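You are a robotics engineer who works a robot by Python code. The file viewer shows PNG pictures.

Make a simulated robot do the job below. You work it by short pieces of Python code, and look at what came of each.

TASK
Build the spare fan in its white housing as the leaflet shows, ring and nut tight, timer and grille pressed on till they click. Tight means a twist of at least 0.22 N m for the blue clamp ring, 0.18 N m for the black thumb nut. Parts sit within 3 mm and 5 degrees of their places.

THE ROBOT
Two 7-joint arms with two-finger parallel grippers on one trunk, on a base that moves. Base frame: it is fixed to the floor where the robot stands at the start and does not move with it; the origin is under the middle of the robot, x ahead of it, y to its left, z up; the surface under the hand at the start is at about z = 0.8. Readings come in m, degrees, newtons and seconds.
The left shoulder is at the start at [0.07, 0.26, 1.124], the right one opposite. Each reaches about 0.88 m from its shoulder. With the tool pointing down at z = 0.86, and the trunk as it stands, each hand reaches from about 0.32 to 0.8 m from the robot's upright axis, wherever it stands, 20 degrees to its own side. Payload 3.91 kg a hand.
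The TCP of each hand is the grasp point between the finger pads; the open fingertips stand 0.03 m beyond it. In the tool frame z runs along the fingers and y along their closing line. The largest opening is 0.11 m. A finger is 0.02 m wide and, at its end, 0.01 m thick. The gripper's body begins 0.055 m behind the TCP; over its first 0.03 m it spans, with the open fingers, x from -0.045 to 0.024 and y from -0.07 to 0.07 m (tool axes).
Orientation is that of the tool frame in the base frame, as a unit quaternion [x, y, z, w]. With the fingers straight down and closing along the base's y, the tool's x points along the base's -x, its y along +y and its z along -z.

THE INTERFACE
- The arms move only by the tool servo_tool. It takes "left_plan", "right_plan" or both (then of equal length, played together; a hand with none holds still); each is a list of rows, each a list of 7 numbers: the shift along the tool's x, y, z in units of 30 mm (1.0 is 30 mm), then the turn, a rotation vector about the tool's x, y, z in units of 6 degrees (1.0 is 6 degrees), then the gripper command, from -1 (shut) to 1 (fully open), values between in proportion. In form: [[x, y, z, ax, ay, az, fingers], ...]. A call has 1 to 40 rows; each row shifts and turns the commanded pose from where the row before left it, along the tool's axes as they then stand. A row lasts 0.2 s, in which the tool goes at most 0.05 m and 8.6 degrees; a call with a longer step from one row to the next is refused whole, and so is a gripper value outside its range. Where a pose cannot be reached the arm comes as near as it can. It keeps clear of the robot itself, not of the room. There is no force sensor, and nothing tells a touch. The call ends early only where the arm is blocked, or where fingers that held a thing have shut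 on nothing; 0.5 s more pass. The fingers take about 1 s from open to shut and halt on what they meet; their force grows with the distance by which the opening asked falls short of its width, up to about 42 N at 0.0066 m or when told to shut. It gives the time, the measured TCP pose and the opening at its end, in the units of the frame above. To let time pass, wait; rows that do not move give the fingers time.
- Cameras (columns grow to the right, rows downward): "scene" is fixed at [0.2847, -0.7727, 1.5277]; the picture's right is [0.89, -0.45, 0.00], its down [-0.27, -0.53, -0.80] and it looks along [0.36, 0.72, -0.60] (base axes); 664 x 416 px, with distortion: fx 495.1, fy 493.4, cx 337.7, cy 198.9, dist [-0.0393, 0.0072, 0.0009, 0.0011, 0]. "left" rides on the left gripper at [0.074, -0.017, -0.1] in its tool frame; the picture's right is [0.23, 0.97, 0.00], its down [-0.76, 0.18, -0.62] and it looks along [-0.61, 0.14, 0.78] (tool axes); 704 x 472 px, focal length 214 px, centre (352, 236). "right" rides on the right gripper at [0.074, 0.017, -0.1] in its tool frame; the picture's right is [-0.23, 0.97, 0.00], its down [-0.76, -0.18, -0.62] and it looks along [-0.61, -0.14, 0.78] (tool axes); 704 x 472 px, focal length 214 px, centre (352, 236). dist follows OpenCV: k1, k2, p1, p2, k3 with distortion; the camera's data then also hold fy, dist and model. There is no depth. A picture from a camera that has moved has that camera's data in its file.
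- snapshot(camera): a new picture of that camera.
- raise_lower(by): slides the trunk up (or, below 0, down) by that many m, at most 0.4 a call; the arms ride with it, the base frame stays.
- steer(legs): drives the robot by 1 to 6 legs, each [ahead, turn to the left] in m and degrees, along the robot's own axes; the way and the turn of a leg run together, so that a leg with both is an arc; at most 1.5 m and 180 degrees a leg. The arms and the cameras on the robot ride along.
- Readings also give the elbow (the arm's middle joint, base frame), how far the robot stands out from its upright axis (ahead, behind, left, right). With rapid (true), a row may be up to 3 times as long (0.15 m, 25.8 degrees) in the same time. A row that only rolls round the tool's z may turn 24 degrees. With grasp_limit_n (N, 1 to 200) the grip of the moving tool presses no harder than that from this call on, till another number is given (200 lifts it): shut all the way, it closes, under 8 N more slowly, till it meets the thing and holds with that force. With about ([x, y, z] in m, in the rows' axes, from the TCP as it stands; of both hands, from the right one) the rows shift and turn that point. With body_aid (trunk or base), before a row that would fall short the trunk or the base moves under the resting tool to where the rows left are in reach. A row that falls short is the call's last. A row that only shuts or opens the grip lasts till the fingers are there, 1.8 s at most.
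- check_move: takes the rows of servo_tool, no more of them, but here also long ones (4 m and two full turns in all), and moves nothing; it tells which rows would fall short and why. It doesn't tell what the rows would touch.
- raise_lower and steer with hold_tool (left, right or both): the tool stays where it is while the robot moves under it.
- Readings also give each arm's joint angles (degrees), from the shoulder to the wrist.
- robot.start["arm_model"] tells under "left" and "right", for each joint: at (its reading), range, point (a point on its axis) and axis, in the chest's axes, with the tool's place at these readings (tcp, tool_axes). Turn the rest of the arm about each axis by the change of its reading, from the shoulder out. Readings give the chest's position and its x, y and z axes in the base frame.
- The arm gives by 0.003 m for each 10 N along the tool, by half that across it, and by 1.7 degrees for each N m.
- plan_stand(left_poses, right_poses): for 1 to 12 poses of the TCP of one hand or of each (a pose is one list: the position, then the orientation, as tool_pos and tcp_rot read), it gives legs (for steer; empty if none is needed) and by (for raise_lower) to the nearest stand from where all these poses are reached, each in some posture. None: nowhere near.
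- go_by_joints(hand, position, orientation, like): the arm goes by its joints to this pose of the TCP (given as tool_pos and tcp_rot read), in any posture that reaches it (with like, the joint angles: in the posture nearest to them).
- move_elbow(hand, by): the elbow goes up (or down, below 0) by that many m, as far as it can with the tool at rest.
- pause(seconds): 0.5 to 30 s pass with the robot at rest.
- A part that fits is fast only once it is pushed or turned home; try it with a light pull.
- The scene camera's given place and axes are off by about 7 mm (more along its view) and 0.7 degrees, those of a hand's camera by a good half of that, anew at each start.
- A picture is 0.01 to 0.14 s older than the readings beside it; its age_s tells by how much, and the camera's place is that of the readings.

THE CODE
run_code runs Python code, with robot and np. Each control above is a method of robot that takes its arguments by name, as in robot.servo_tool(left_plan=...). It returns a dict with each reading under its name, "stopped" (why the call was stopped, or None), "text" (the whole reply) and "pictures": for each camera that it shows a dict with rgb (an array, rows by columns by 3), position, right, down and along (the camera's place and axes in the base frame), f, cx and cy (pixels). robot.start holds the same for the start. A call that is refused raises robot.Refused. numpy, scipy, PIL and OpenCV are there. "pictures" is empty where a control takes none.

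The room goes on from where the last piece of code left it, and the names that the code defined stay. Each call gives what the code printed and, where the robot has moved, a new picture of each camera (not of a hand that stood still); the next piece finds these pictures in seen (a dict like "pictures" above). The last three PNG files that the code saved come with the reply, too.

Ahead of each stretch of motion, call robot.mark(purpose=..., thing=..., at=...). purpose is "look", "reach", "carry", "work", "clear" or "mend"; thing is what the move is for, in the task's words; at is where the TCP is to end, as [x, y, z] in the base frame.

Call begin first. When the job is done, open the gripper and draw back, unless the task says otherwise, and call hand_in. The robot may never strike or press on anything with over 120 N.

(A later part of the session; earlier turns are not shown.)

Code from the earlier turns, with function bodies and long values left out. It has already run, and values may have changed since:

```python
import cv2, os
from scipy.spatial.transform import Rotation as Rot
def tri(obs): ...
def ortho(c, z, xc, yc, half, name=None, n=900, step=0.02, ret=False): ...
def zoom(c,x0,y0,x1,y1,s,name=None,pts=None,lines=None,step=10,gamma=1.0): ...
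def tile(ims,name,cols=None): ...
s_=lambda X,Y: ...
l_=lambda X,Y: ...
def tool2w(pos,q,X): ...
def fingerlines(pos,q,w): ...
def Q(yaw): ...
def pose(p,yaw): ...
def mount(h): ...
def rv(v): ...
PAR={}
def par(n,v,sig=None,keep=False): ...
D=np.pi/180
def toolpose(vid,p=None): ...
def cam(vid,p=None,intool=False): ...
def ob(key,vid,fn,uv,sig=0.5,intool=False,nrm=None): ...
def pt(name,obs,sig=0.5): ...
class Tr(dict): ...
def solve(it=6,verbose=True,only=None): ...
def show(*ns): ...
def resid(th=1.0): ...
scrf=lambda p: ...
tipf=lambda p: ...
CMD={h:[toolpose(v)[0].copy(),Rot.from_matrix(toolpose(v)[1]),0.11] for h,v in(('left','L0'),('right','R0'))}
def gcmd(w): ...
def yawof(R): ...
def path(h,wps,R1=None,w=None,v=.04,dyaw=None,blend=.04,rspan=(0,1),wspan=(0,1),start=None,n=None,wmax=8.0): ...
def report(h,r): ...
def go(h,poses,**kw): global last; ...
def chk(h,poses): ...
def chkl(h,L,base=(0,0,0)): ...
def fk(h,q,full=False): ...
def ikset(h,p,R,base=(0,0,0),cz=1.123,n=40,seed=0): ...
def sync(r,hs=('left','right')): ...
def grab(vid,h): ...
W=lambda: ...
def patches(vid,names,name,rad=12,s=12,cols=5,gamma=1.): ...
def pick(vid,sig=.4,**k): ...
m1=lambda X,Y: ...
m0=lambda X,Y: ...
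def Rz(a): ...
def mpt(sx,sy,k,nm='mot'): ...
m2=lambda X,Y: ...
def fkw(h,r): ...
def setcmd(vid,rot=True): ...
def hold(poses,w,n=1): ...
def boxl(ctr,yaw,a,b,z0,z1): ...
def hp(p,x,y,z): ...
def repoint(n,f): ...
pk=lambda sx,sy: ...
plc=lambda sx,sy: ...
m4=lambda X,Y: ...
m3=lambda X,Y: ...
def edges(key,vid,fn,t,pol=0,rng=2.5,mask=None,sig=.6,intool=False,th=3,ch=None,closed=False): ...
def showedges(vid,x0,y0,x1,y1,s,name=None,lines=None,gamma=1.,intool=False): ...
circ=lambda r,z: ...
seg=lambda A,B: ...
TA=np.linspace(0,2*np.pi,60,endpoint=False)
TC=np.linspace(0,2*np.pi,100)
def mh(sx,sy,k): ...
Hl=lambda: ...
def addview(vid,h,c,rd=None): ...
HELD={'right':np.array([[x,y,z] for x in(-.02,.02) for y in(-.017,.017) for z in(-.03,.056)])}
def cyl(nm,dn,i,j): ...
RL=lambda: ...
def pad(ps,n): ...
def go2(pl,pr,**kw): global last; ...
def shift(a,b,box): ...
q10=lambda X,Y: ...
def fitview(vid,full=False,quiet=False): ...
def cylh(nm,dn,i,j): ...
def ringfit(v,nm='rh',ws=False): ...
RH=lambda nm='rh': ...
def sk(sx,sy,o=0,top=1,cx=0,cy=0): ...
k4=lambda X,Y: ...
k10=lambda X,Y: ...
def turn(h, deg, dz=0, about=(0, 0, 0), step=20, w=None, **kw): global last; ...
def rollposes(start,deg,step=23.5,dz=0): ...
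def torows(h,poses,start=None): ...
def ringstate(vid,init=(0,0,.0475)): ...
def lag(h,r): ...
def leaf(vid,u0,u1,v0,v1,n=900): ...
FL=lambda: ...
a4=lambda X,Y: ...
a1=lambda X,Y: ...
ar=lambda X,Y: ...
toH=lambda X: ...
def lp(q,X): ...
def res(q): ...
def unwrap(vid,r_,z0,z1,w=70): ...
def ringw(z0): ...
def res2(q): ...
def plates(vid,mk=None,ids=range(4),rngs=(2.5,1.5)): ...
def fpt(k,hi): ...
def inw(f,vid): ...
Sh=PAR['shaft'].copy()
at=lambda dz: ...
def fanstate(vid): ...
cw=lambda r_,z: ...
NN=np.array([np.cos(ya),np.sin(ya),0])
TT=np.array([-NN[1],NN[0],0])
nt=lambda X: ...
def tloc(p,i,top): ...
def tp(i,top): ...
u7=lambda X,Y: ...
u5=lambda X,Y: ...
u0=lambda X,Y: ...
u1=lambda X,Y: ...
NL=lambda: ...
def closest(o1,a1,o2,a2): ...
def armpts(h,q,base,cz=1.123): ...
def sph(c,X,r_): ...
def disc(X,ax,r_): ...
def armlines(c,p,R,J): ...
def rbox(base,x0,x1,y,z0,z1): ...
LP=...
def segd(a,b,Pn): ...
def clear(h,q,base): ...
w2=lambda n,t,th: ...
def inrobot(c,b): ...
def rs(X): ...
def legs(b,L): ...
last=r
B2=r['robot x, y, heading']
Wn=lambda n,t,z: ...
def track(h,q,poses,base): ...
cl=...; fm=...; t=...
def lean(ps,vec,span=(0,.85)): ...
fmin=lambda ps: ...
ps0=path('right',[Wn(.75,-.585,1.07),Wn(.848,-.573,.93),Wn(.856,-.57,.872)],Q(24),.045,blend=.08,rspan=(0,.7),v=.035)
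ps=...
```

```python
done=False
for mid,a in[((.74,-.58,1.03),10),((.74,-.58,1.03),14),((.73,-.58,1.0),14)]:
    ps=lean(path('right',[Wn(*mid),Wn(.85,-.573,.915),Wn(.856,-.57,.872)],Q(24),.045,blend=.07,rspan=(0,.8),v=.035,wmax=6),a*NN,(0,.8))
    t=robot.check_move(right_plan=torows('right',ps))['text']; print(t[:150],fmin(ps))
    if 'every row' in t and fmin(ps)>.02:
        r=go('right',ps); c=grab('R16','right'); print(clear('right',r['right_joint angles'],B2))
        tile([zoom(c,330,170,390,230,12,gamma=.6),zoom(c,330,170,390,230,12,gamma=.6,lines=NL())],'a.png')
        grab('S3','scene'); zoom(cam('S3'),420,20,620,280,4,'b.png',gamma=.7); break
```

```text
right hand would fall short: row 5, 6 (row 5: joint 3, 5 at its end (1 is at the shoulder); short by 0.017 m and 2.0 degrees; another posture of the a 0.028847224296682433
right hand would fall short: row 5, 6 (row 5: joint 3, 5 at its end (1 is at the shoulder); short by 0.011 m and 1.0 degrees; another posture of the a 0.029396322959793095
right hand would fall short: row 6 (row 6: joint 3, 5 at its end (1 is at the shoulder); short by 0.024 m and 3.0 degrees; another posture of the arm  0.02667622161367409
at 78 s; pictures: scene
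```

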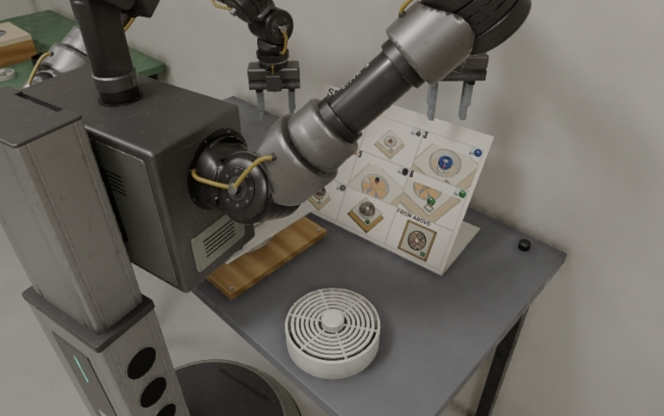

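```python
def j5min(h,p,R,base,q0):
    Rb=Rot.from_euler('z',base[2],degrees=True).inv(); p=Rb.apply(p-[base[0],base[1],1.123]); R=(Rb*R).as_matrix(); q=np.array(q0,float); q[2]=-145
    for it in range(60):
        pp,RR,J=fk(h,q,True); e=np.r_[p-pp,.3*cv2.Rodrigues(R@RR.T)[0].ravel()]
        if np.linalg.norm(e)<2e-4: return q
        Jm=np.array([np.r_[np.cross(a,pp-o),.3*a] for o,a in J]).T; Jm[:,2]=0; q=q+Jm.T@np.linalg.solve(Jm@Jm.T+1e-4*np.eye(6),e)/D
    return q*np.nan
q0=last['right_joint angles']
for z in(1.13,1.08,1.03,.98):
    print(z); print(np.array([[j5min('right',Wn(n,t,z),Q(40),B2,q0)[4] for t in(-.39,-.45,-.5,-.55,-.59)] for n in(.84,.8,.75,.7,.65)]).round())
for v in[0*NN,8*NN,-8*TT,8*TT]: print(j5min('right',Wn(.74,-.53,1.05),Rot.from_rotvec(v,degrees=True)*Q(40),B2,q0).round())
for a in ps: print(nt(a[0]),j5min('right',a[0],a[1],B2,q0).round())
```

```text
1.13
[[ -79.  -87.  -93.  -99. -106.]
 [ -76.  -85.  -91.  -97. -101.]
 [ -74.  -84.  -92.  -99. -103.]
 [ -73.  -85.  -95. -103. -108.]
 [ -71.  -86.  -98. -108. -115.]]
1.08
[[ -72.  -79.  -84.  -89.  -93.]
 [ -70.  -78.  -85.  -90.  -94.]
 [ -70.  -79.  -87.  -94.  -98.]
 [ -69.  -81.  -90.  -99. -104.]
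 [ -68.  -83.  -95. -105. -112.]]
1.03
[[ -66.  -73.  -78.  -82.  -86.]
 [ -66.  -73.  -79.  -84.  -88.]
 [ -66.  -75.  -82.  -89.  -93.]
 [ -66.  -78.  -87.  -95. -101.]
 [ -66.  -80.  -92. -103. -111.]]
0.98
[[ -62.  -68.  -72.  -76.  -79.]
 [ -62.  -69.  -74.  -79.  -82.]
 [ -63.  -71.  -78.  -84.  -88.]
 [ -64.  -74.  -83.  -91.  -96.]
 [ -64.  -78.  -89. -100. -108.]]
[ 154.   60. -145.  103.  -89.   28.  110.]
[ 155.   63. -145.   99.  -88.   32.  106.]
[ 159.   65. -145.  109.  -87.   21.  115.]
[ 148.   55. -145.   95.  -93.   34.  103.]
[ 0.7545 -0.4036  1.1243] [ 157.   42. -145.  104.  -74.   44.  103.]
[ 0.7514 -0.4262  1.1084] [ 157.   48. -145.  104.  -76.   43.  104.]
[ 0.7474 -0.4546  1.0884] [ 157.   54. -145.  104.  -78.   41.  104.]
[ 0.7435 -0.4829  1.0684] [ 156.   60. -145.  102.  -81.   38.  103.]
[ 0.7396 -0.5112  1.0485] [ 156.   65. -145.  100.  -85.   36.  102.]
[ 0.7371 -0.5391  1.0278] [ 155.   68. -145.   98.  -87.   32.  101.]
[ 0.7443 -0.5625  1.0034] [ 151.   70. -145.   94.  -87.   29.  101.]
[ 0.7643 -0.5749  0.9782] [ 145.   68. -145.   90.  -83.   26.  104.]
[ 0.7914 -0.5764  0.9565] [ 138.   63. -145.   86.  -78.   25.  109.]
[ 0.8192 -0.5747  0.9355] [ 131.   59. -145.   82.  -74.   24.  114.]
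[ 0.844  -0.5728  0.9112] [ 124.   55. -145.   76.  -69.   24.  114.]
[ 0.8541 -0.571   0.8858] [ 120.   53. -145.   74.  -65.   25.  115.]
[ 0.856 -0.57   0.872] [ 118.   53. -145.   74.  -63.   24.  116.]
at 78 s; pictures: none, as the robot has not moved
```

```python
rng=np.random.default_rng(1); C=[]
for k in range(60):
    mid=(rng.uniform(.71,.80),rng.uniform(-.585,-.55),rng.uniform(.93,1.12)); ln=(rng.uniform(0,14),rng.uniform(-14,0)); sp=rng.uniform(.7,.95)
    ps=lean(path('right',[Wn(*mid),Wn(.85,-.573,.91),Wn(.856,-.57,.872)],Q(24),.045,blend=.07,rspan=(0,.85),v=.035,wmax=6),ln[0]*NN+ln[1]*TT,(0,sp))
    j=min(j5min('right',a[0],a[1],B2,q0)[4] for a in ps[2:9]); C.append((j,fmin(ps),mid,ln,sp,ps))
C=[c for c in C if c[1]>.025]; C.sort(key=lambda c:-c[0])
for c in C[:5]: print(np.round(c[:2],3),np.round(c[2],3),np.round(c[3]),c[4])
ps=C[0][5]; t=robot.check_move(right_plan=torows('right',ps))['text']; print(t); cl=np.array([clear('right',q,B2) for q in track('right',q0,ps,B2)]).min(0); print(cl)
if 'every row' in t and cl[4]>.012:
    r=go('right',ps); c=grab('R16','right'); print(clear('right',r['right_joint angles'],B2))
    tile([zoom(c,330,170,390,230,12,gamma=.6),zoom(c,330,170,390,230,12,gamma=.6,lines=NL())],'a.png')
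    grab('S3','scene'); zoom(cam('S3'),420,20,620,280,4,'b.png',gamma=.7)
```

```text
[-84.538   0.028] [ 0.777 -0.581  1.083] [ 12. -12.] 0.8567369996431383
[-86.675   0.029] [ 0.785 -0.583  1.087] [ 2. -9.] 0.779184541639241
[-86.909   0.029] [ 0.756 -0.581  1.048] [11. -5.] 0.9293244261977256
[-87.188   0.026] [ 0.714 -0.579  0.966] [ 8. -8.] 0.9393235918133843
[-87.497   0.025] [ 0.72  -0.578  0.984] [  4. -10.] 0.844174929063238
every row is in reach
[0.102 0.097 0.07  0.031 0.017]
right t 81.5 pos [ 1.0027 -0.2332  0.8714] ypr [24.01  0.14  0.09] | err mm [ 0.8 -1.  -0.6] deg [0.09 0.14 0.01] w 0.0446 j [111.9, 55.4, -131.8, 69.9, -71.8, 19.6, 110.5] stop None
R16 cam-vs-tcp mm [-0.1  0.6  1.3] [ 0.11  0.03 -0.18]
[0.108 0.101 0.108 0.023 0.015]
at 81 s; pictures: scene, right, a.png, b.png
```

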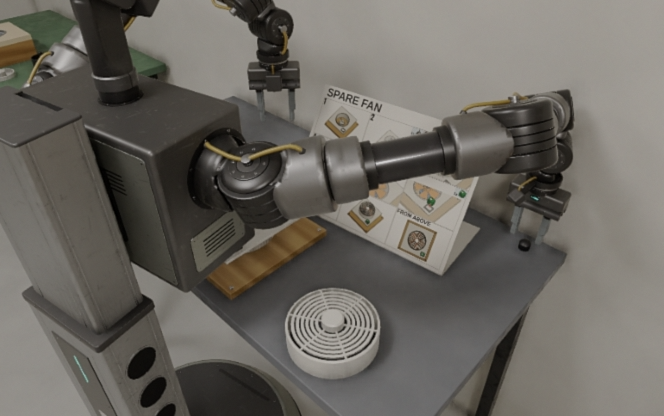

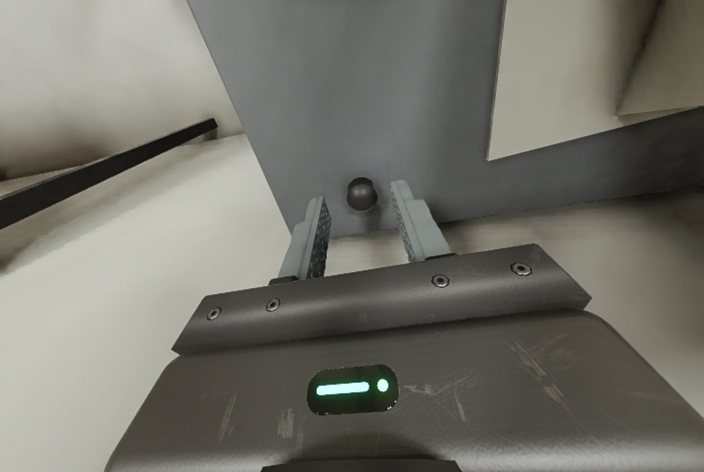

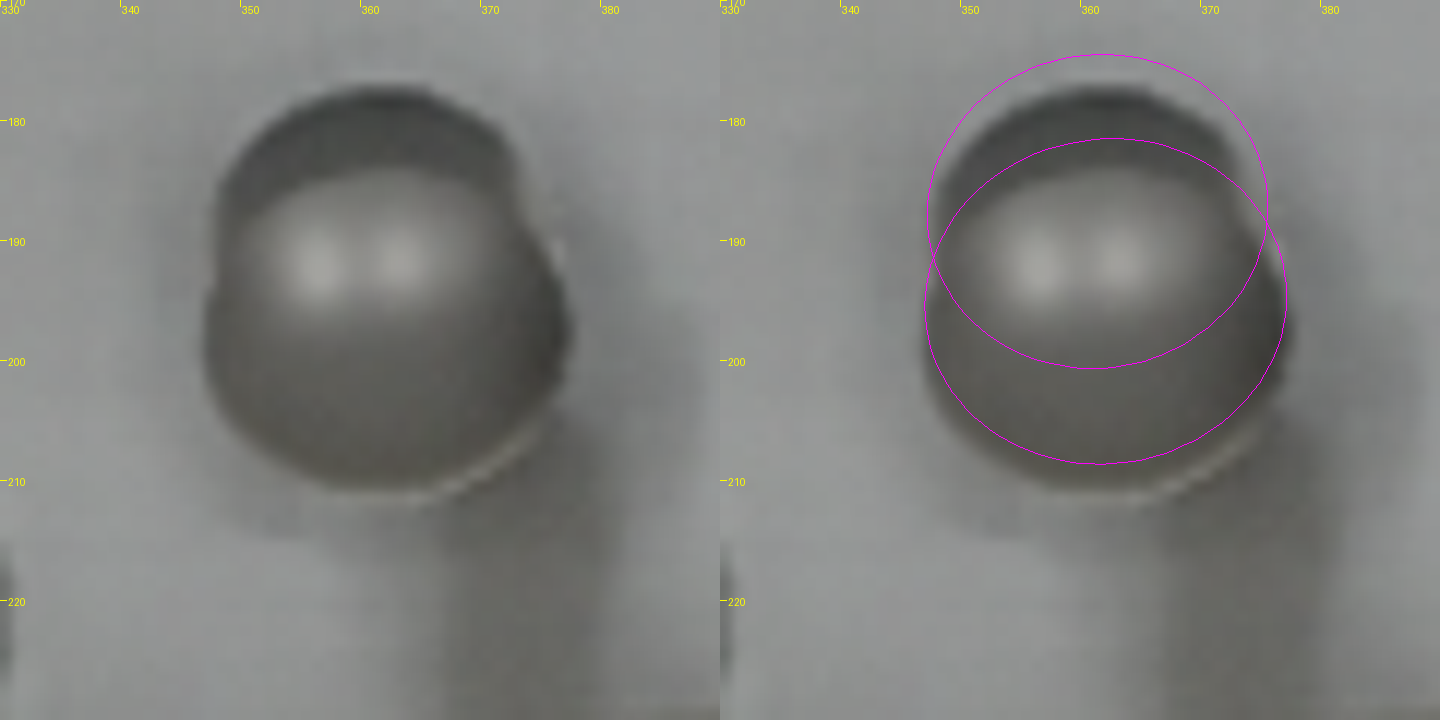

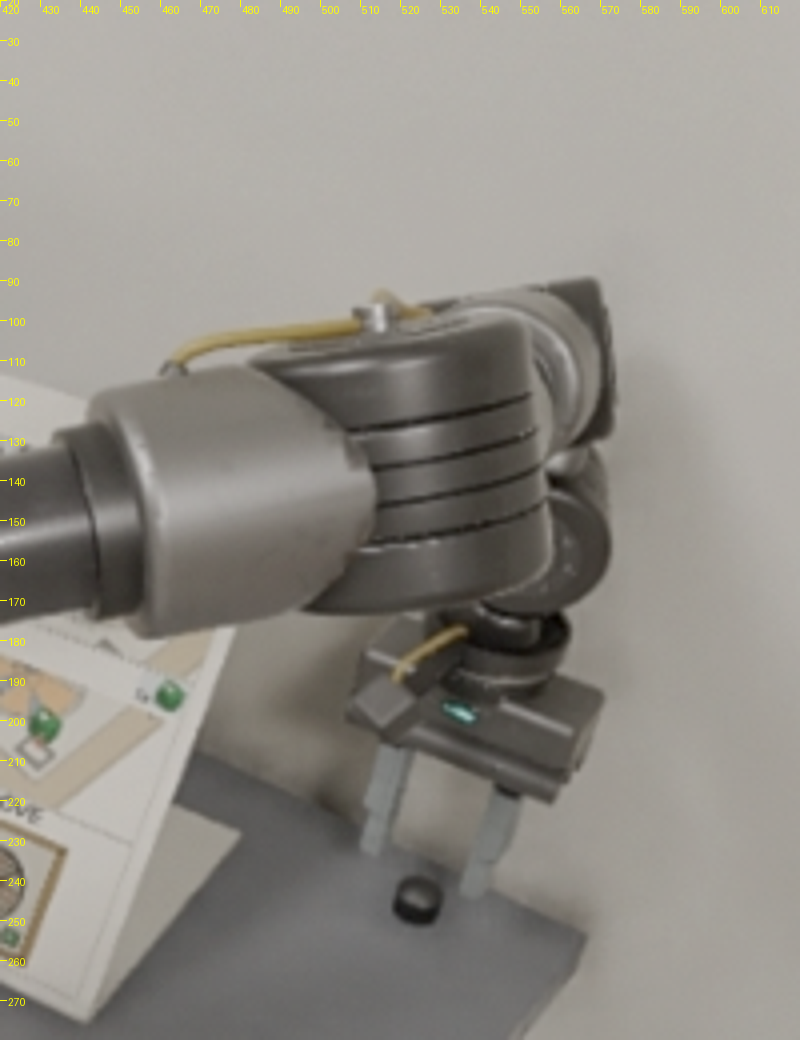

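```python
c=cam('R16'); acc=np.mean([robot.snapshot(camera='right')['pictures']['right']['rgb'].astype(float) for _ in range(4)],0); c['rgb']=np.clip((acc-10)*2.2,0,255).astype(np.uint8)
def enh(v,k=2.): c=cam(v); c['rgb']=np.clip((c['rgb']-5.)*k,0,255).astype(np.uint8); return c
tile([ortho(c,.8004,1.013,-.227,.022,n=500,step=.01),ortho(c,.814,1.013,-.227,.022,n=500,step=.01),ortho(enh('R15'),.814,1.013,-.227,.022,n=500,step=.01),
 zoom(enh('R2'),156,241,196,281,12),zoom(enh('R3'),114,283,154,323,12),leaf('R15',.59,.67,.535,.625,500)],'a.png',3)
```

```text
at 81 s; pictures: a.png
```

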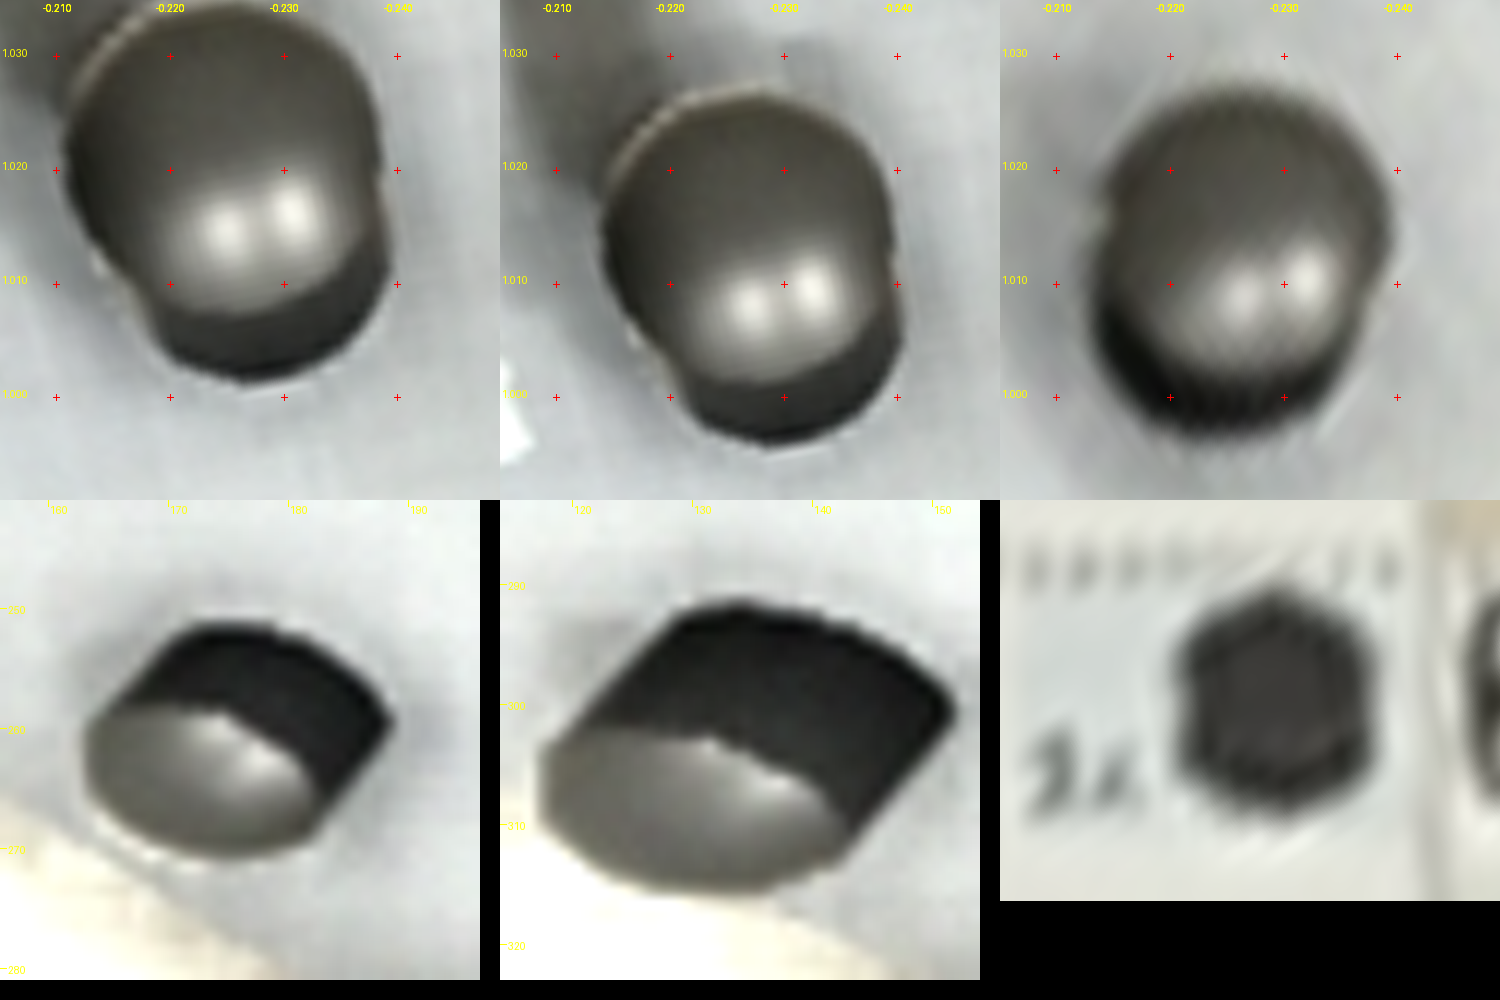

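```python
PAR['nut'][:]=[1.0138,-.2266]; setcmd('R16')
g=np.r_[PAR['nut'],.8327]-.0052*NN; Rt=Q(22)
ps=hold(path('right',[g+[0,0,.018],g],Rt,.04,v=.013),0)
print(np.array([clear('right',q,B2) for q in track('right',last['right_joint angles'],ps,B2)]).min(0))
r=go('right',ps,grasp_limit_n=25); c=grab('R17','right'); print(clear('right',r['right_joint angles'],B2))
tile([zoom(c,325,175,400,250,10,gamma=.6),zoom(c,325,175,400,250,10,gamma=.6,lines=NL())],'a.png')
```

```text
cmd shift mm [ 0.8 -0.7  0.1]
[0.089 0.09  0.109 0.019 0.01 ]
right t 83.9 pos [ 1.0105 -0.2273  0.8334] ypr [22.15 -0.02 -0.11] | err mm [1.6 1.1 0.7] deg [-0.11 -0.02  0.15] w 0.0241 j [104.3, 54.4, -127.5, 66.1, -69.3, 17.7, 111.6] stop None
R17 cam-vs-tcp mm [-1.4 -0.  -0.9] [ 0.03  0.01 -0.12]
[0.089 0.091 0.116 0.014 0.006]
at 84 s; pictures: scene, right, a.png
```

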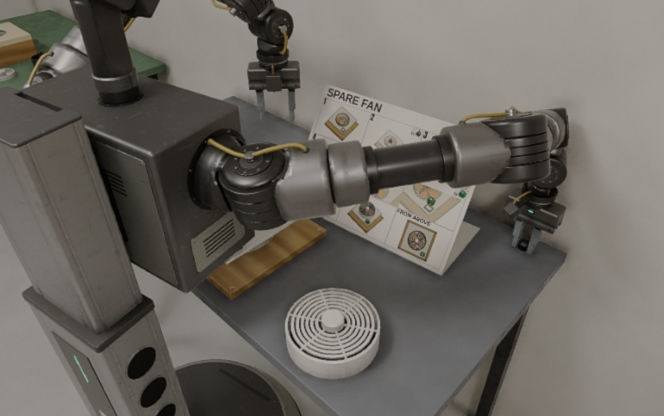

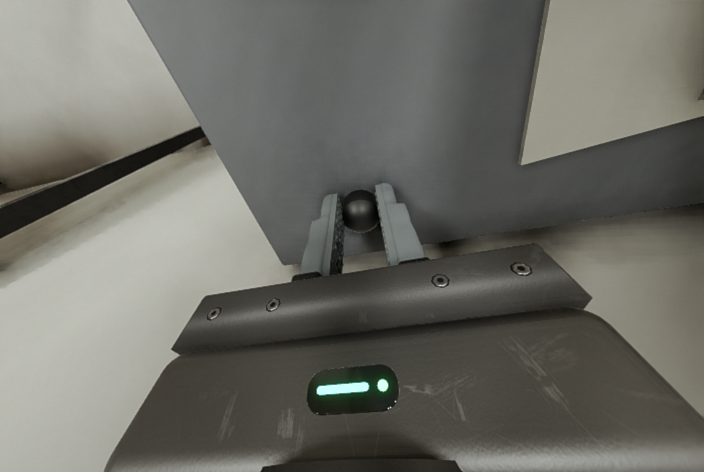

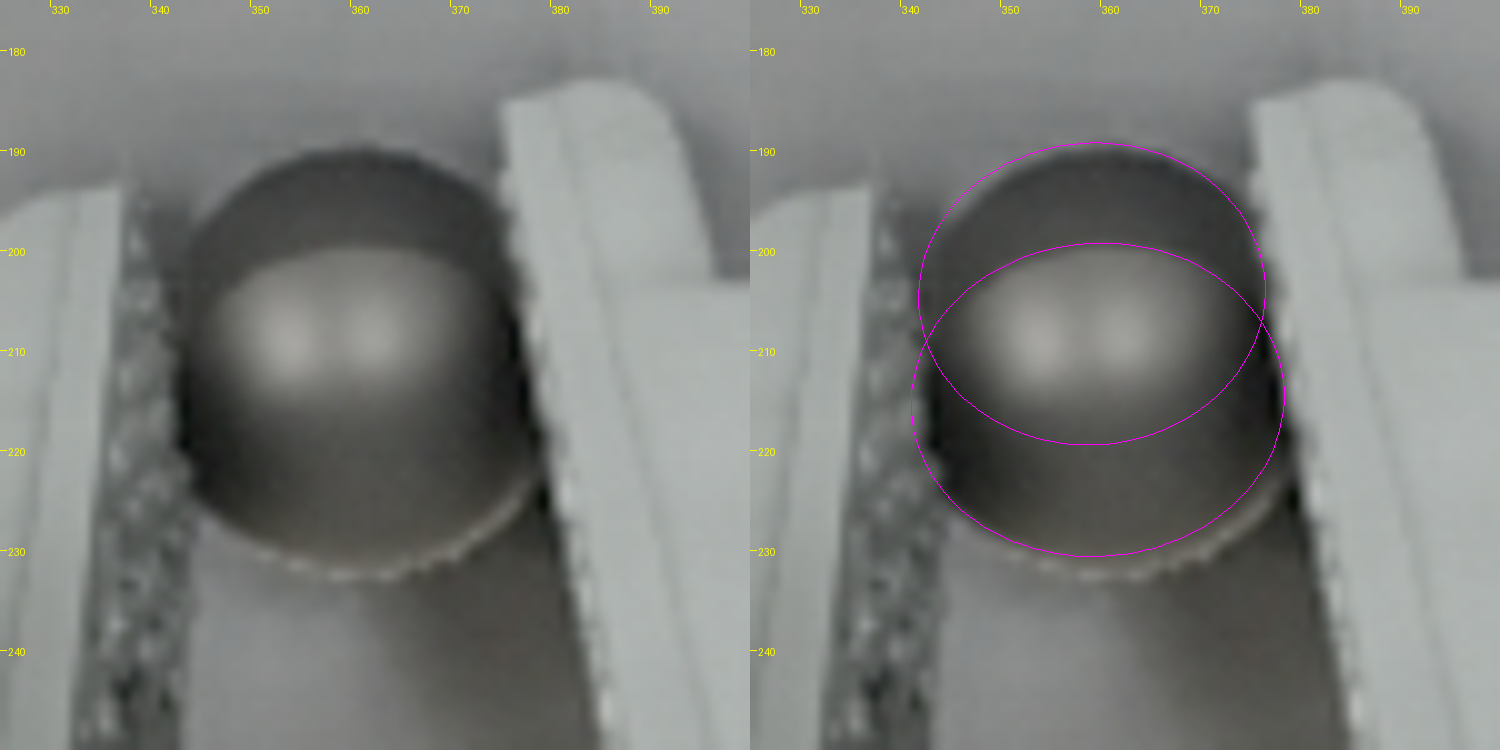

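```python
b=legs(B2,[[-.19,-20]]); ok=True
for h,p in[('right',[.4636,.088,.93]),('right',[.4636,.088,1.0]),('right',[.527,-.26,.875]),('right',[.527,-.26,1.0]),('left',[.711,.322,.845]),('left',[.711,.322,.97]),('left',[.412,-.025,.92])]:
    o=ikset(h,p,Q(0),b,n=6); print(h,p,len(o),np.round(o[len(o)//2][:7]) if len(o) else None); ok&=len(o)>0
ps=path('right',[CMD['right'][0]+[0,0,.025]-.004*NN,Wn(.81,-.575,.93)],v=.03,blend=.02)
t=robot.check_move(right_plan=torows('right',ps))['text']; print(t)
if ok and 'every row' in t:
    robot.mark(purpose='carry',thing='black thumb nut',at=[float(Sh[0]),float(Sh[1]),.935])
    r=go('right',ps); grab('R18','right')
    r=robot.steer(legs=[[-.19,-20]]); print(r['text']); last=r; sync(r); B3=r['robot x, y, heading']
    grab('R19','right'); grab('L27','left')
    tile([zoom(cam(v),325,175,400,250,8,gamma=.6) for v in('R18','R19')],'a.png')
```

```text
right [0.4636, 0.088, 0.93] 6 [ 114.  -12. -104.   96.  -68.   21. -149.]
right [0.4636, 0.088, 1.0] 6 [ 121.  -11.  -99.   94.  -72.   29. -151.]
right [0.527, -0.26, 0.875] 6 [ 118.   38. -128.  132.  -61.    4. -171.]
right [0.527, -0.26, 1.0] 6 [ 134.   40. -120.  131.  -69.   25. -171.]
left [0.711, 0.322, 0.845] 6 [ 100.    5. -145.   41.  -55.   46.  125.]
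left [0.711, 0.322, 0.97] 0 None
left [0.412, -0.025, 0.92] 6 [ 119.   -7. -106.  121.  -59.   15. -153.]
every row is in reach
at 84 s; pictures: scene
```

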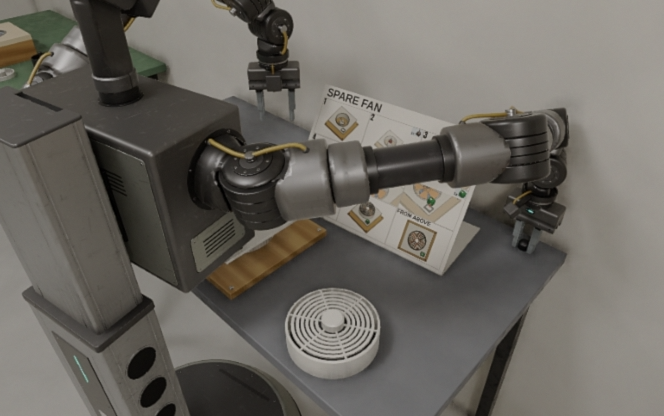

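```python
LG=[[-.178,-23]]; b=legs(B2,LG); ok=True; print(b)
for h,p in[('right',[.4636,.088,.93]),('right',[.4636,.088,1.0]),('right',[.527,-.26,.875]),('right',[.527,-.26,1.0]),('left',[.711,.322,.845]),('left',[.70,.32,.93]),('left',[.412,-.025,.92])]:
    o=ikset(h,p,Q(0),b,n=6); print(h,p,len(o),np.round(o[len(o)//2][:7]) if len(o) else None); ok&=len(o)>0
if ok:
    robot.mark(purpose='carry',thing='black thumb nut',at=[float(Sh[0]),float(Sh[1]),.935])
    r=go('right',ps); grab('R18','right')
    r=robot.steer(legs=LG); print(r['text']); last=r; sync(r); B3=r['robot x, y, heading']
    grab('R19','right'); grab('L27','left')
    tile([zoom(cam(v),325,175,400,250,8,gamma=.6) for v in('R18','R19')],'a.png')
```

```text
[ 0.0835 -0.0656  8.4   ]
right [0.4636, 0.088, 0.93] 6 [ 114.  -15. -103.   97.  -68.   21. -149.]
right [0.4636, 0.088, 1.0] 6 [ 121.  -13.  -98.   95.  -72.   29. -151.]
right [0.527, -0.26, 0.875] 6 [ 117.   35. -127.  131.  -61.    4. -172.]
right [0.527, -0.26, 1.0] 6 [ 133.   38. -119.  131.  -68.   25. -172.]
left [0.711, 0.322, 0.845] 6 [ 103.   14. -141.   55.  -55.   37.  129.]
left [0.7, 0.32, 0.93] 6 [ 113.   15. -140.   61.  -61.   40.  128.]
left [0.412, -0.025, 0.92] 6 [ 119.   -6. -106.  125.  -58.   13. -148.]
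right t 85.6 pos [ 0.961  -0.2521  0.9299] ypr [22.01 -0.02 -0.11] | err mm [ 0.4  1.  -0.1] deg [-0.11 -0.02  0.01] w 0.0241 j [123.8, 62.6, -130.3, 83.0, -82.2, 15.8, 115.5] stop None
R18 cam-vs-tcp mm [ 0.5  0.2 -0.5] [ 0.06  0.01 -0.09]
time: 87.9
left_tool_pos: [0.5006, -0.015, 1.0388]
left_tcp_rot: [0.924, 0.382, -0.001, -0.001]
left_gripper_width: 0.0551
left_joint angles: [127.0, 0.5, -100.9, 105.1, -69.3, 33.0, 53.8]
left_elbow: [0.4248, 0.2186, 1.3489]
right_tool_pos: [0.6426, -0.5727, 0.9292]
right_tcp_rot: [0.01, 1.0, -0.002, 0.0]
right_gripper_width: 0.0241
right_joint angles: [123.7, 62.6, -130.2, 83.2, -82.3, 15.6, 115.6]
right_elbow: [0.4055, -0.6115, 1.216]
trunk travel left (down, up): [-0.634, 0.306]
robot x, y, heading: [0.0827, -0.0684, 8.3]
stands out: [0.529, 0.284, 0.323, 0.659]
chest position: [0.0838, -0.0662, 1.1244]
chest axes: [[0.9899, 0.1419, -0.001], [-0.1419, 0.9899, 0.0], [0.001, 0.0001, 1.0]]
R19 cam-vs-tcp mm [0.1 0.5 1.3] [-0.03 -0.   -0.04]
L27 cam-vs-tcp mm [-0.9 -0.6 -0.1] [ 0.08 -0.06  0.04]
at 88 s; pictures: scene, right, left, a.png
```

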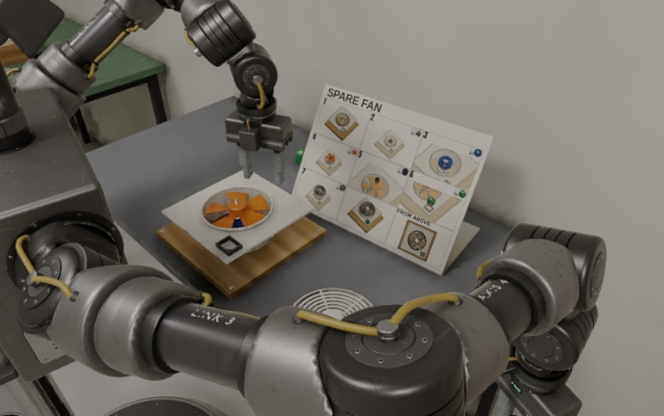

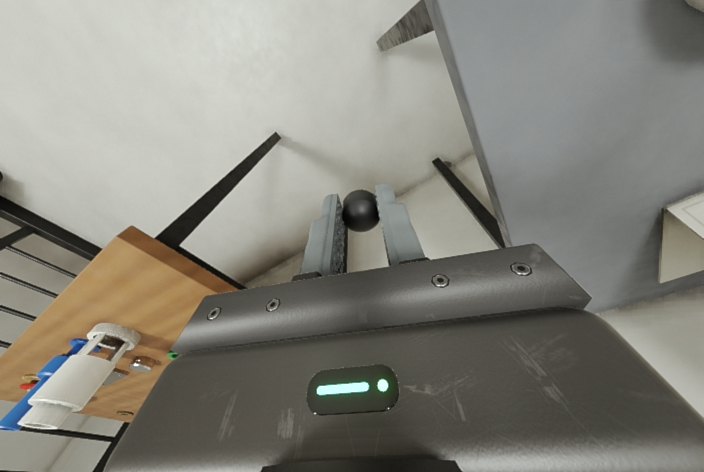

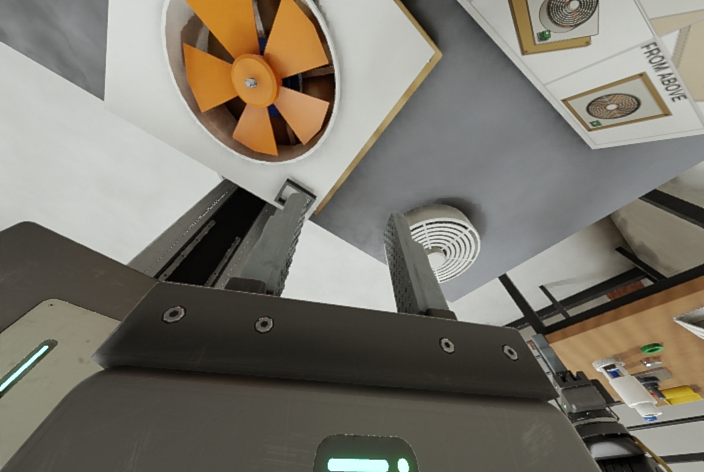

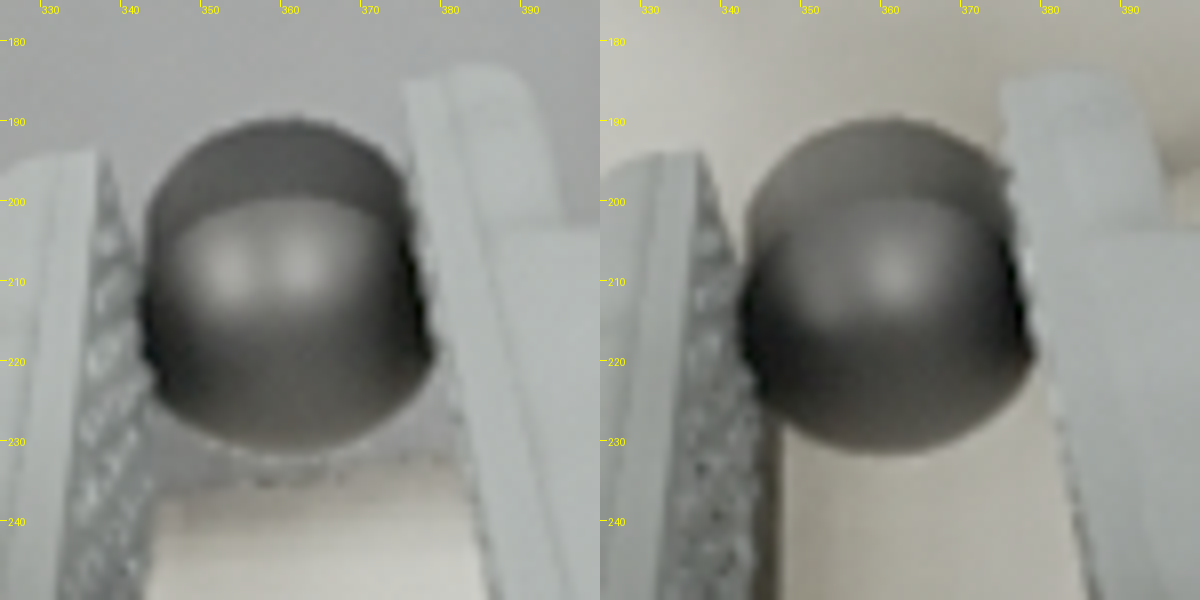

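```python
HELD['left']=None; fitview('L27'); setcmd('L27')
leaf('L27',.68,.95,.02,.28,1000).save('a.png')
Tm=PAR['tim'][:2].copy()
pl=path('left',[Wn(.56,.07,1.0),[*Tm,.925],[*Tm,.885]],Q(-135),blend=.08,v=.04)
print(np.array([clear('left',q,B3) for q in track('left',last['left_joint angles'],pl,B3)]).min(0),fmin(pl))
NH=np.array([-.0045,0,.0325]); yawN=368; end=Sh+[0,0,.008]-Q(yawN).apply(NH)
y0=yawof(CMD['right'][1])[0]
pr=path('right',[[.55,-.25,.98],end+[0,0,.03]],Q(215),dyaw=215-y0,blend=.15,v=.04,wmax=8.4)
pr+=rollposes(pr[-1],-(yawN-215),dz=.03); print(len(pl),len(pr),pr[-1][0]-end,fmin(pr))
n=len(pr); t=robot.check_move(left_plan=torows('left',pad(pl,n)),right_plan=torows('right',pr))['text']; print(t)
```

```text
L27 n [5, 23, 7, 9] rms [0.32, 0.13, 0.22, 0.35, 0.12] tool [ 0.5009 -0.0156  1.0391] -cmd mm [ 0.3 -0.6  0.3] rot-cmd [ 0.09 -0.01  0.  ] ypr [-135.07    0.14    0.15]
cmd shift mm [ 0.3 -0.6  0.3]
[0.11  0.099 0.103 0.125 0.094] 0.034179601754830244
15 36 [0. 0. 0.] 0.1613521314694814
every row is in reach
at 88 s; pictures: scene, a.png
```

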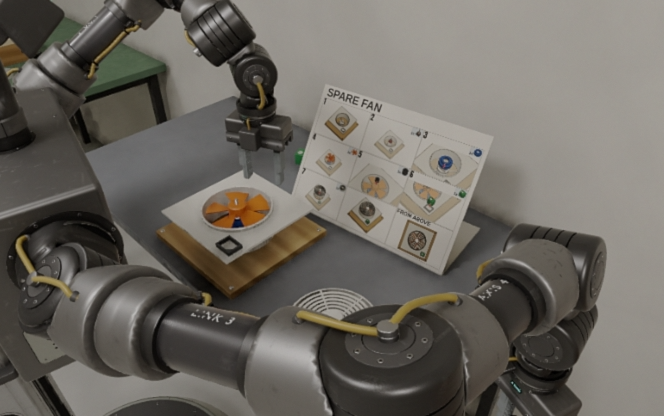

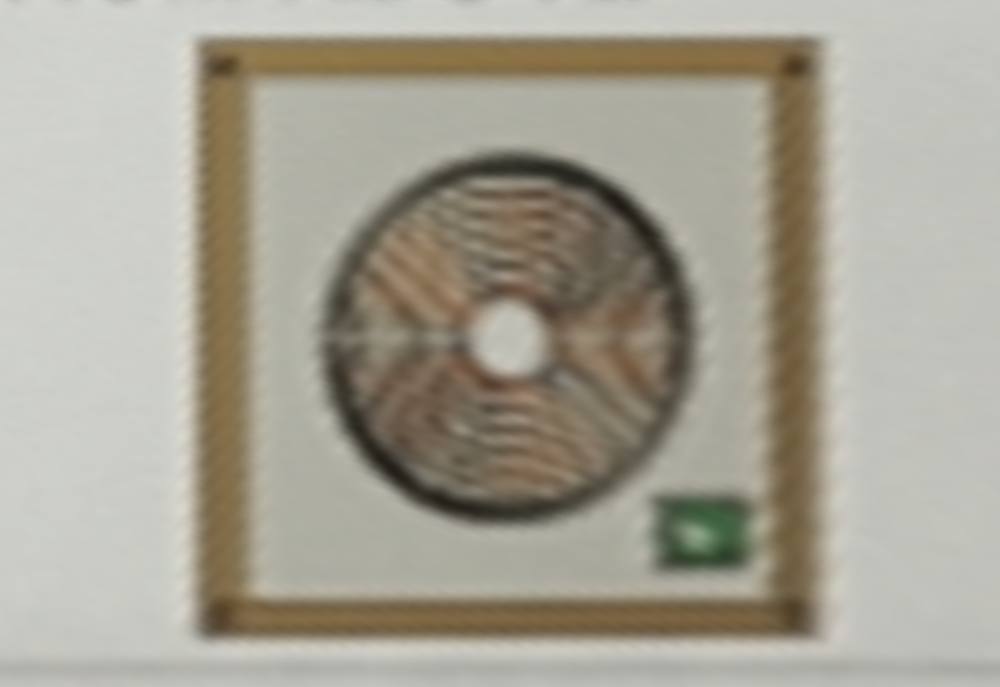

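```python
robot.mark(purpose='carry',thing='black thumb nut',at=list(map(float,end)))
r=go2(pl,pr); print(r['text'])
HELD['right']=np.array([[.069*np.cos(t),.069*np.sin(t),z] for t in TA for z in(.07,)])*[.3,.3,1]
c=grab('R20','right'); fitview('R20'); grab('L28','left'); grab('S4','scene')
showedges('R20',240,50,480,290,4.5,'a.png',lines=Hl()+[cw(.017,.8928)],gamma=.7)
zoom(cam('S4'),210,175,265,230,14,'b.png',gamma=.7,pts=[Sh])
```

```text
Traceback (most recent call last):
  File "code72", line 3, in <module>
    r=go2(pl,pr); print(r['text'])
  File "code26", line 7, in go2
    r=robot.servo_tool(left_plan=torows('left',pl),right_plan=torows('right',pr),**kw); last=r
Refused: row 29 steps farther than a row can; nothing moved
at 88 s; pictures: scene
```

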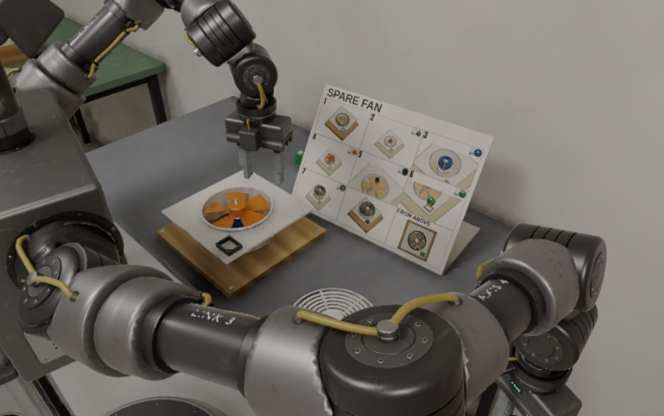

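```python
pr=path('right',[[.55,-.25,.98],end+[0,0,.035],end],Q(225),dyaw=225-y0,blend=.15,v=.04,wmax=8.4)
pr+=rollposes(pr[-1],-(yawN-225)); print(len(pr),np.array([a[0]-end for a in pr[22:31]]))
t=robot.check_move(left_plan=torows('left',pad(pl,len(pr))),right_plan=torows('right',pr))['text']; print(t)
assert 'every row' in t
r=go2(pl,pr); print(r['text'])
HELD['right']=np.array([[.069*np.cos(t),.069*np.sin(t),z] for t in TA for z in(.07,)])*[.3,.3,1]
c=grab('R20','right'); fitview('R20'); grab('L28','left'); grab('S4','scene')
showedges('R20',240,50,480,290,4.5,'a.png',lines=Hl()+[cw(.017,.8928)],gamma=.7)
zoom(cam('S4'),210,175,265,230,14,'b.png',gamma=.7,pts=[Sh])
```

```text
37 [[ 0.0294 -0.1094  0.0342]
 [ 0.0227 -0.0843  0.0336]
 [ 0.016  -0.0594  0.0325]
 [ 0.0093 -0.0344  0.0302]
 [ 0.0027 -0.0099  0.0253]
 [ 0.      0.      0.0104]
 [ 0.      0.      0.    ]
 [ 0.      0.      0.    ]
 [ 0.      0.      0.    ]]
every row is in reach
left t 95.7 pos [0.7108 0.3214 0.8876] ypr [-134.97   -0.09   -0.21] | err mm [-0.2 -0.4  2.6] deg [-0.21 -0.09  0.03] w 0.0551 j [104.6, 15.2, -131.5, 51.6, -67.7, 34.0, -15.2] stop None
right t 95.7 pos [0.4581 0.0875 0.9461] ypr [ 7.91 -0.11  0.12] | err mm [-1.1  0.1 -0.4] deg [ 0.12 -0.11 -0.09] w 0.0241 j [128.3, -18.1, -116.2, 99.9, -45.2, 29.3, -148.4] stop None
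time: 95.7
left_tool_pos: [0.7108, 0.3214, 0.8876]
left_tcp_rot: [0.924, 0.383, 0.0, 0.002]
left_gripper_width: 0.0551
left_joint angles: [104.6, 15.2, -131.5, 51.6, -67.7, 34.0, -15.2]
left_elbow: [0.4648, 0.3285, 1.1975]
right_tool_pos: [0.4581, 0.0875, 0.9461]
right_tcp_rot: [-0.069, 0.998, 0.001, 0.001]
right_gripper_width: 0.0241
right_joint angles: [128.3, -18.1, -116.2, 99.9, -45.2, 29.3, -148.4]
right_elbow: [0.4503, -0.1313, 1.3295]
left joints allow a turn about the tool's z of: [170.0, -200.0]
right joints allow a turn about the tool's z of: [330.0, -10.0]
trunk travel left (down, up): [-0.634, 0.306]
robot x, y, heading: [0.0828, -0.0684, 8.2]
stands out: [0.749, 0.284, 0.42, 0.332]
chest position: [0.0837, -0.0673, 1.1243]
chest axes: [[0.9899, 0.1417, 0.0], [-0.1417, 0.9899, -0.0002], [0.0, 0.0002, 1.0]]
R20 cam-vs-tcp mm [ 0.2  0.3 -0.1] [ 0.03  0.21 -0.15]
R20 n [0, 13, 12, 18] rms [0.23, 0.0, 0.06, 0.18, 0.17] tool [0.4582 0.0877 0.9458] -cmd mm [-1.   0.3 -0.6] rot-cmd [ 0.11 -0.04 -0.19] ypr [ 7.81 -0.04  0.11]
L28 cam-vs-tcp mm [ 1.4 -1.1 -0.8] [-0.06 -0.07 -0.06]
at 96 s; pictures: scene, right, left, a.png, b.png
```

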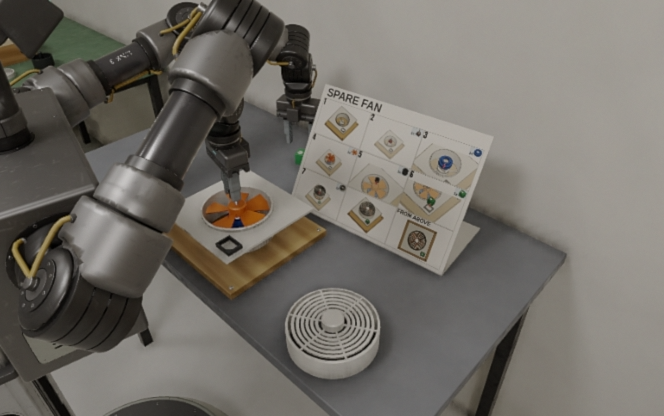

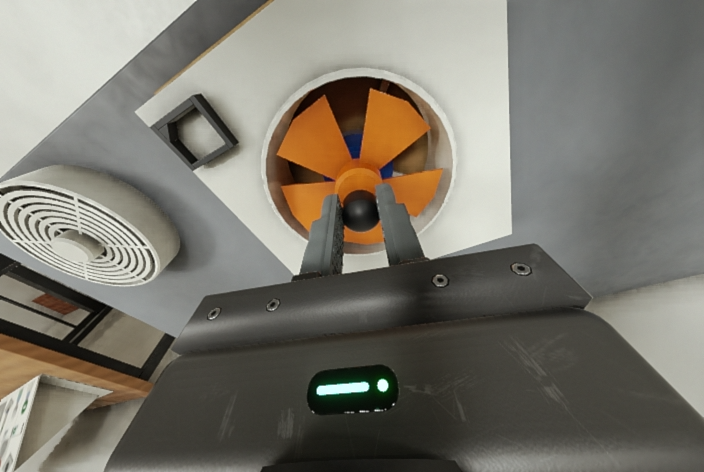

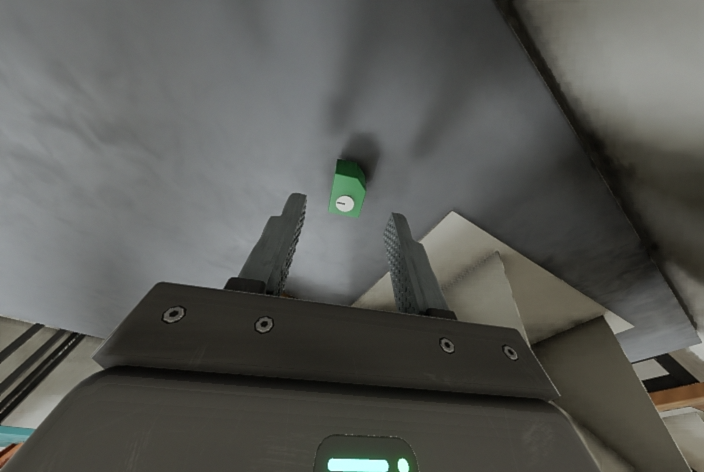

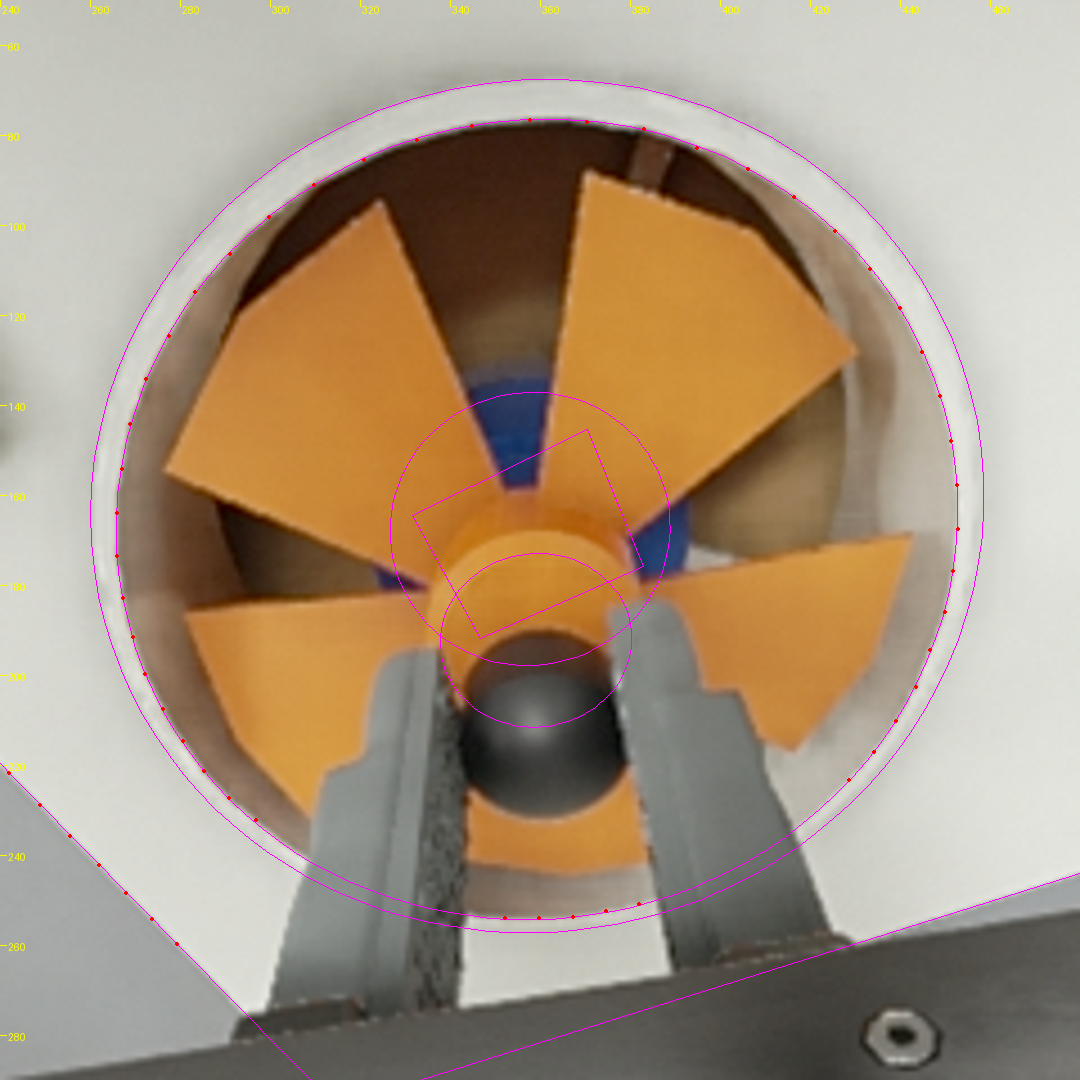

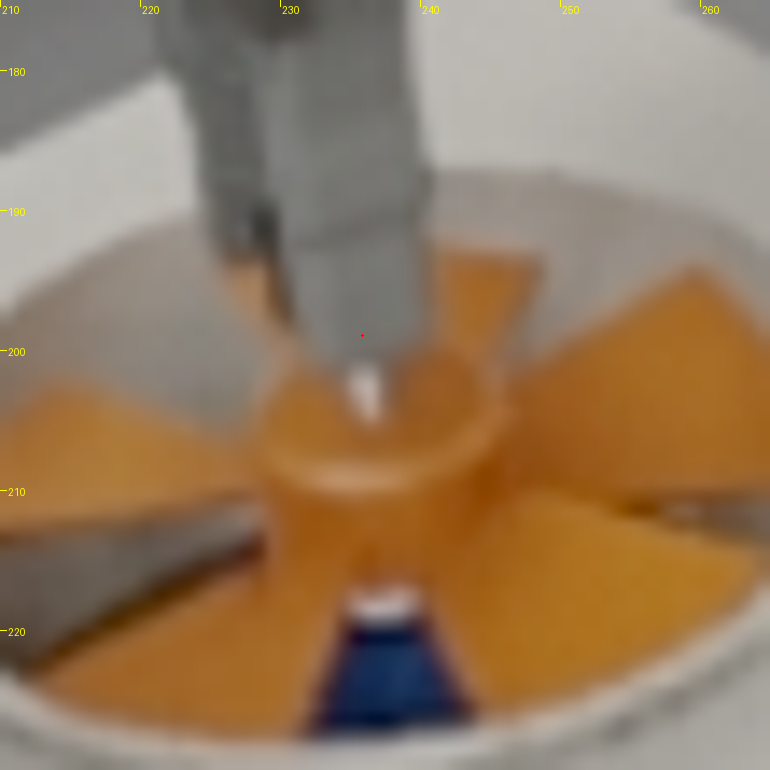

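```python
par('nh',[-.0045,0,.0324],[.01,.0003,.0007]); par('nutd',[.0123,.014],[.0002,.01])
for it in range(2):
    for v in('R18','R19','R20'):
        edges('nbase',v,cylh('nh','nutd',0,None),TA,pol=-1,ch=[1,0,0],mask=lambda u,v:(v<197),intool=True)
        edges('ntop',v,cylh('nh','nutd',0,1),TA,pol=-1,ch=[1,0,0],mask=lambda u,v:(v>222)&(u>347),intool=True)
    edges('ntop2','R18',cylh('nh','nutd',0,1),TA,pol=1,mask=lambda u,v:(v<204),intool=True)
    solve(3,False,only=['nh','nutd'])
solve(3); show('m_right','nh','nutd','shaft','H'); Sh=PAR['shaft'].copy()
NHL=lambda nm='nh':[cylh(nm,'nutd',*a)(PAR,TC) for a in[(0,None),(0,1)]]
tile([showedges(v,330,180,390,240,10,lines=NHL(),intool=True,gamma=.6) for v in('R18','R20')],'a.png')
p,R=toolpose('R20'); print('nut rel shaft',(p+R@PAR['nh']-Sh)*1e3)
```

```text
chi 0.5743797914942753 3697
m_right [-0.0055  0.0018 -0.0013 -0.0014  0.0028  0.0016] +- [0.0001 0.0003 0.0005 0.0009 0.0008 0.0008]
nh [-0.0044  0.      0.032 ] +- [0.0005 0.0001 0.0007]
nutd [0.0127 0.014 ] +- [0.0001 0.0003]
shaft [0.4636 0.0879 0.9059] +- [0.0002 0.0002 0.0005]
H [0.4634 0.0881 0.3599] +- [0.0002 0.0002 0.0009]
nut rel shaft [-1.0193  0.366   7.9665]
at 96 s; pictures: a.png
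```

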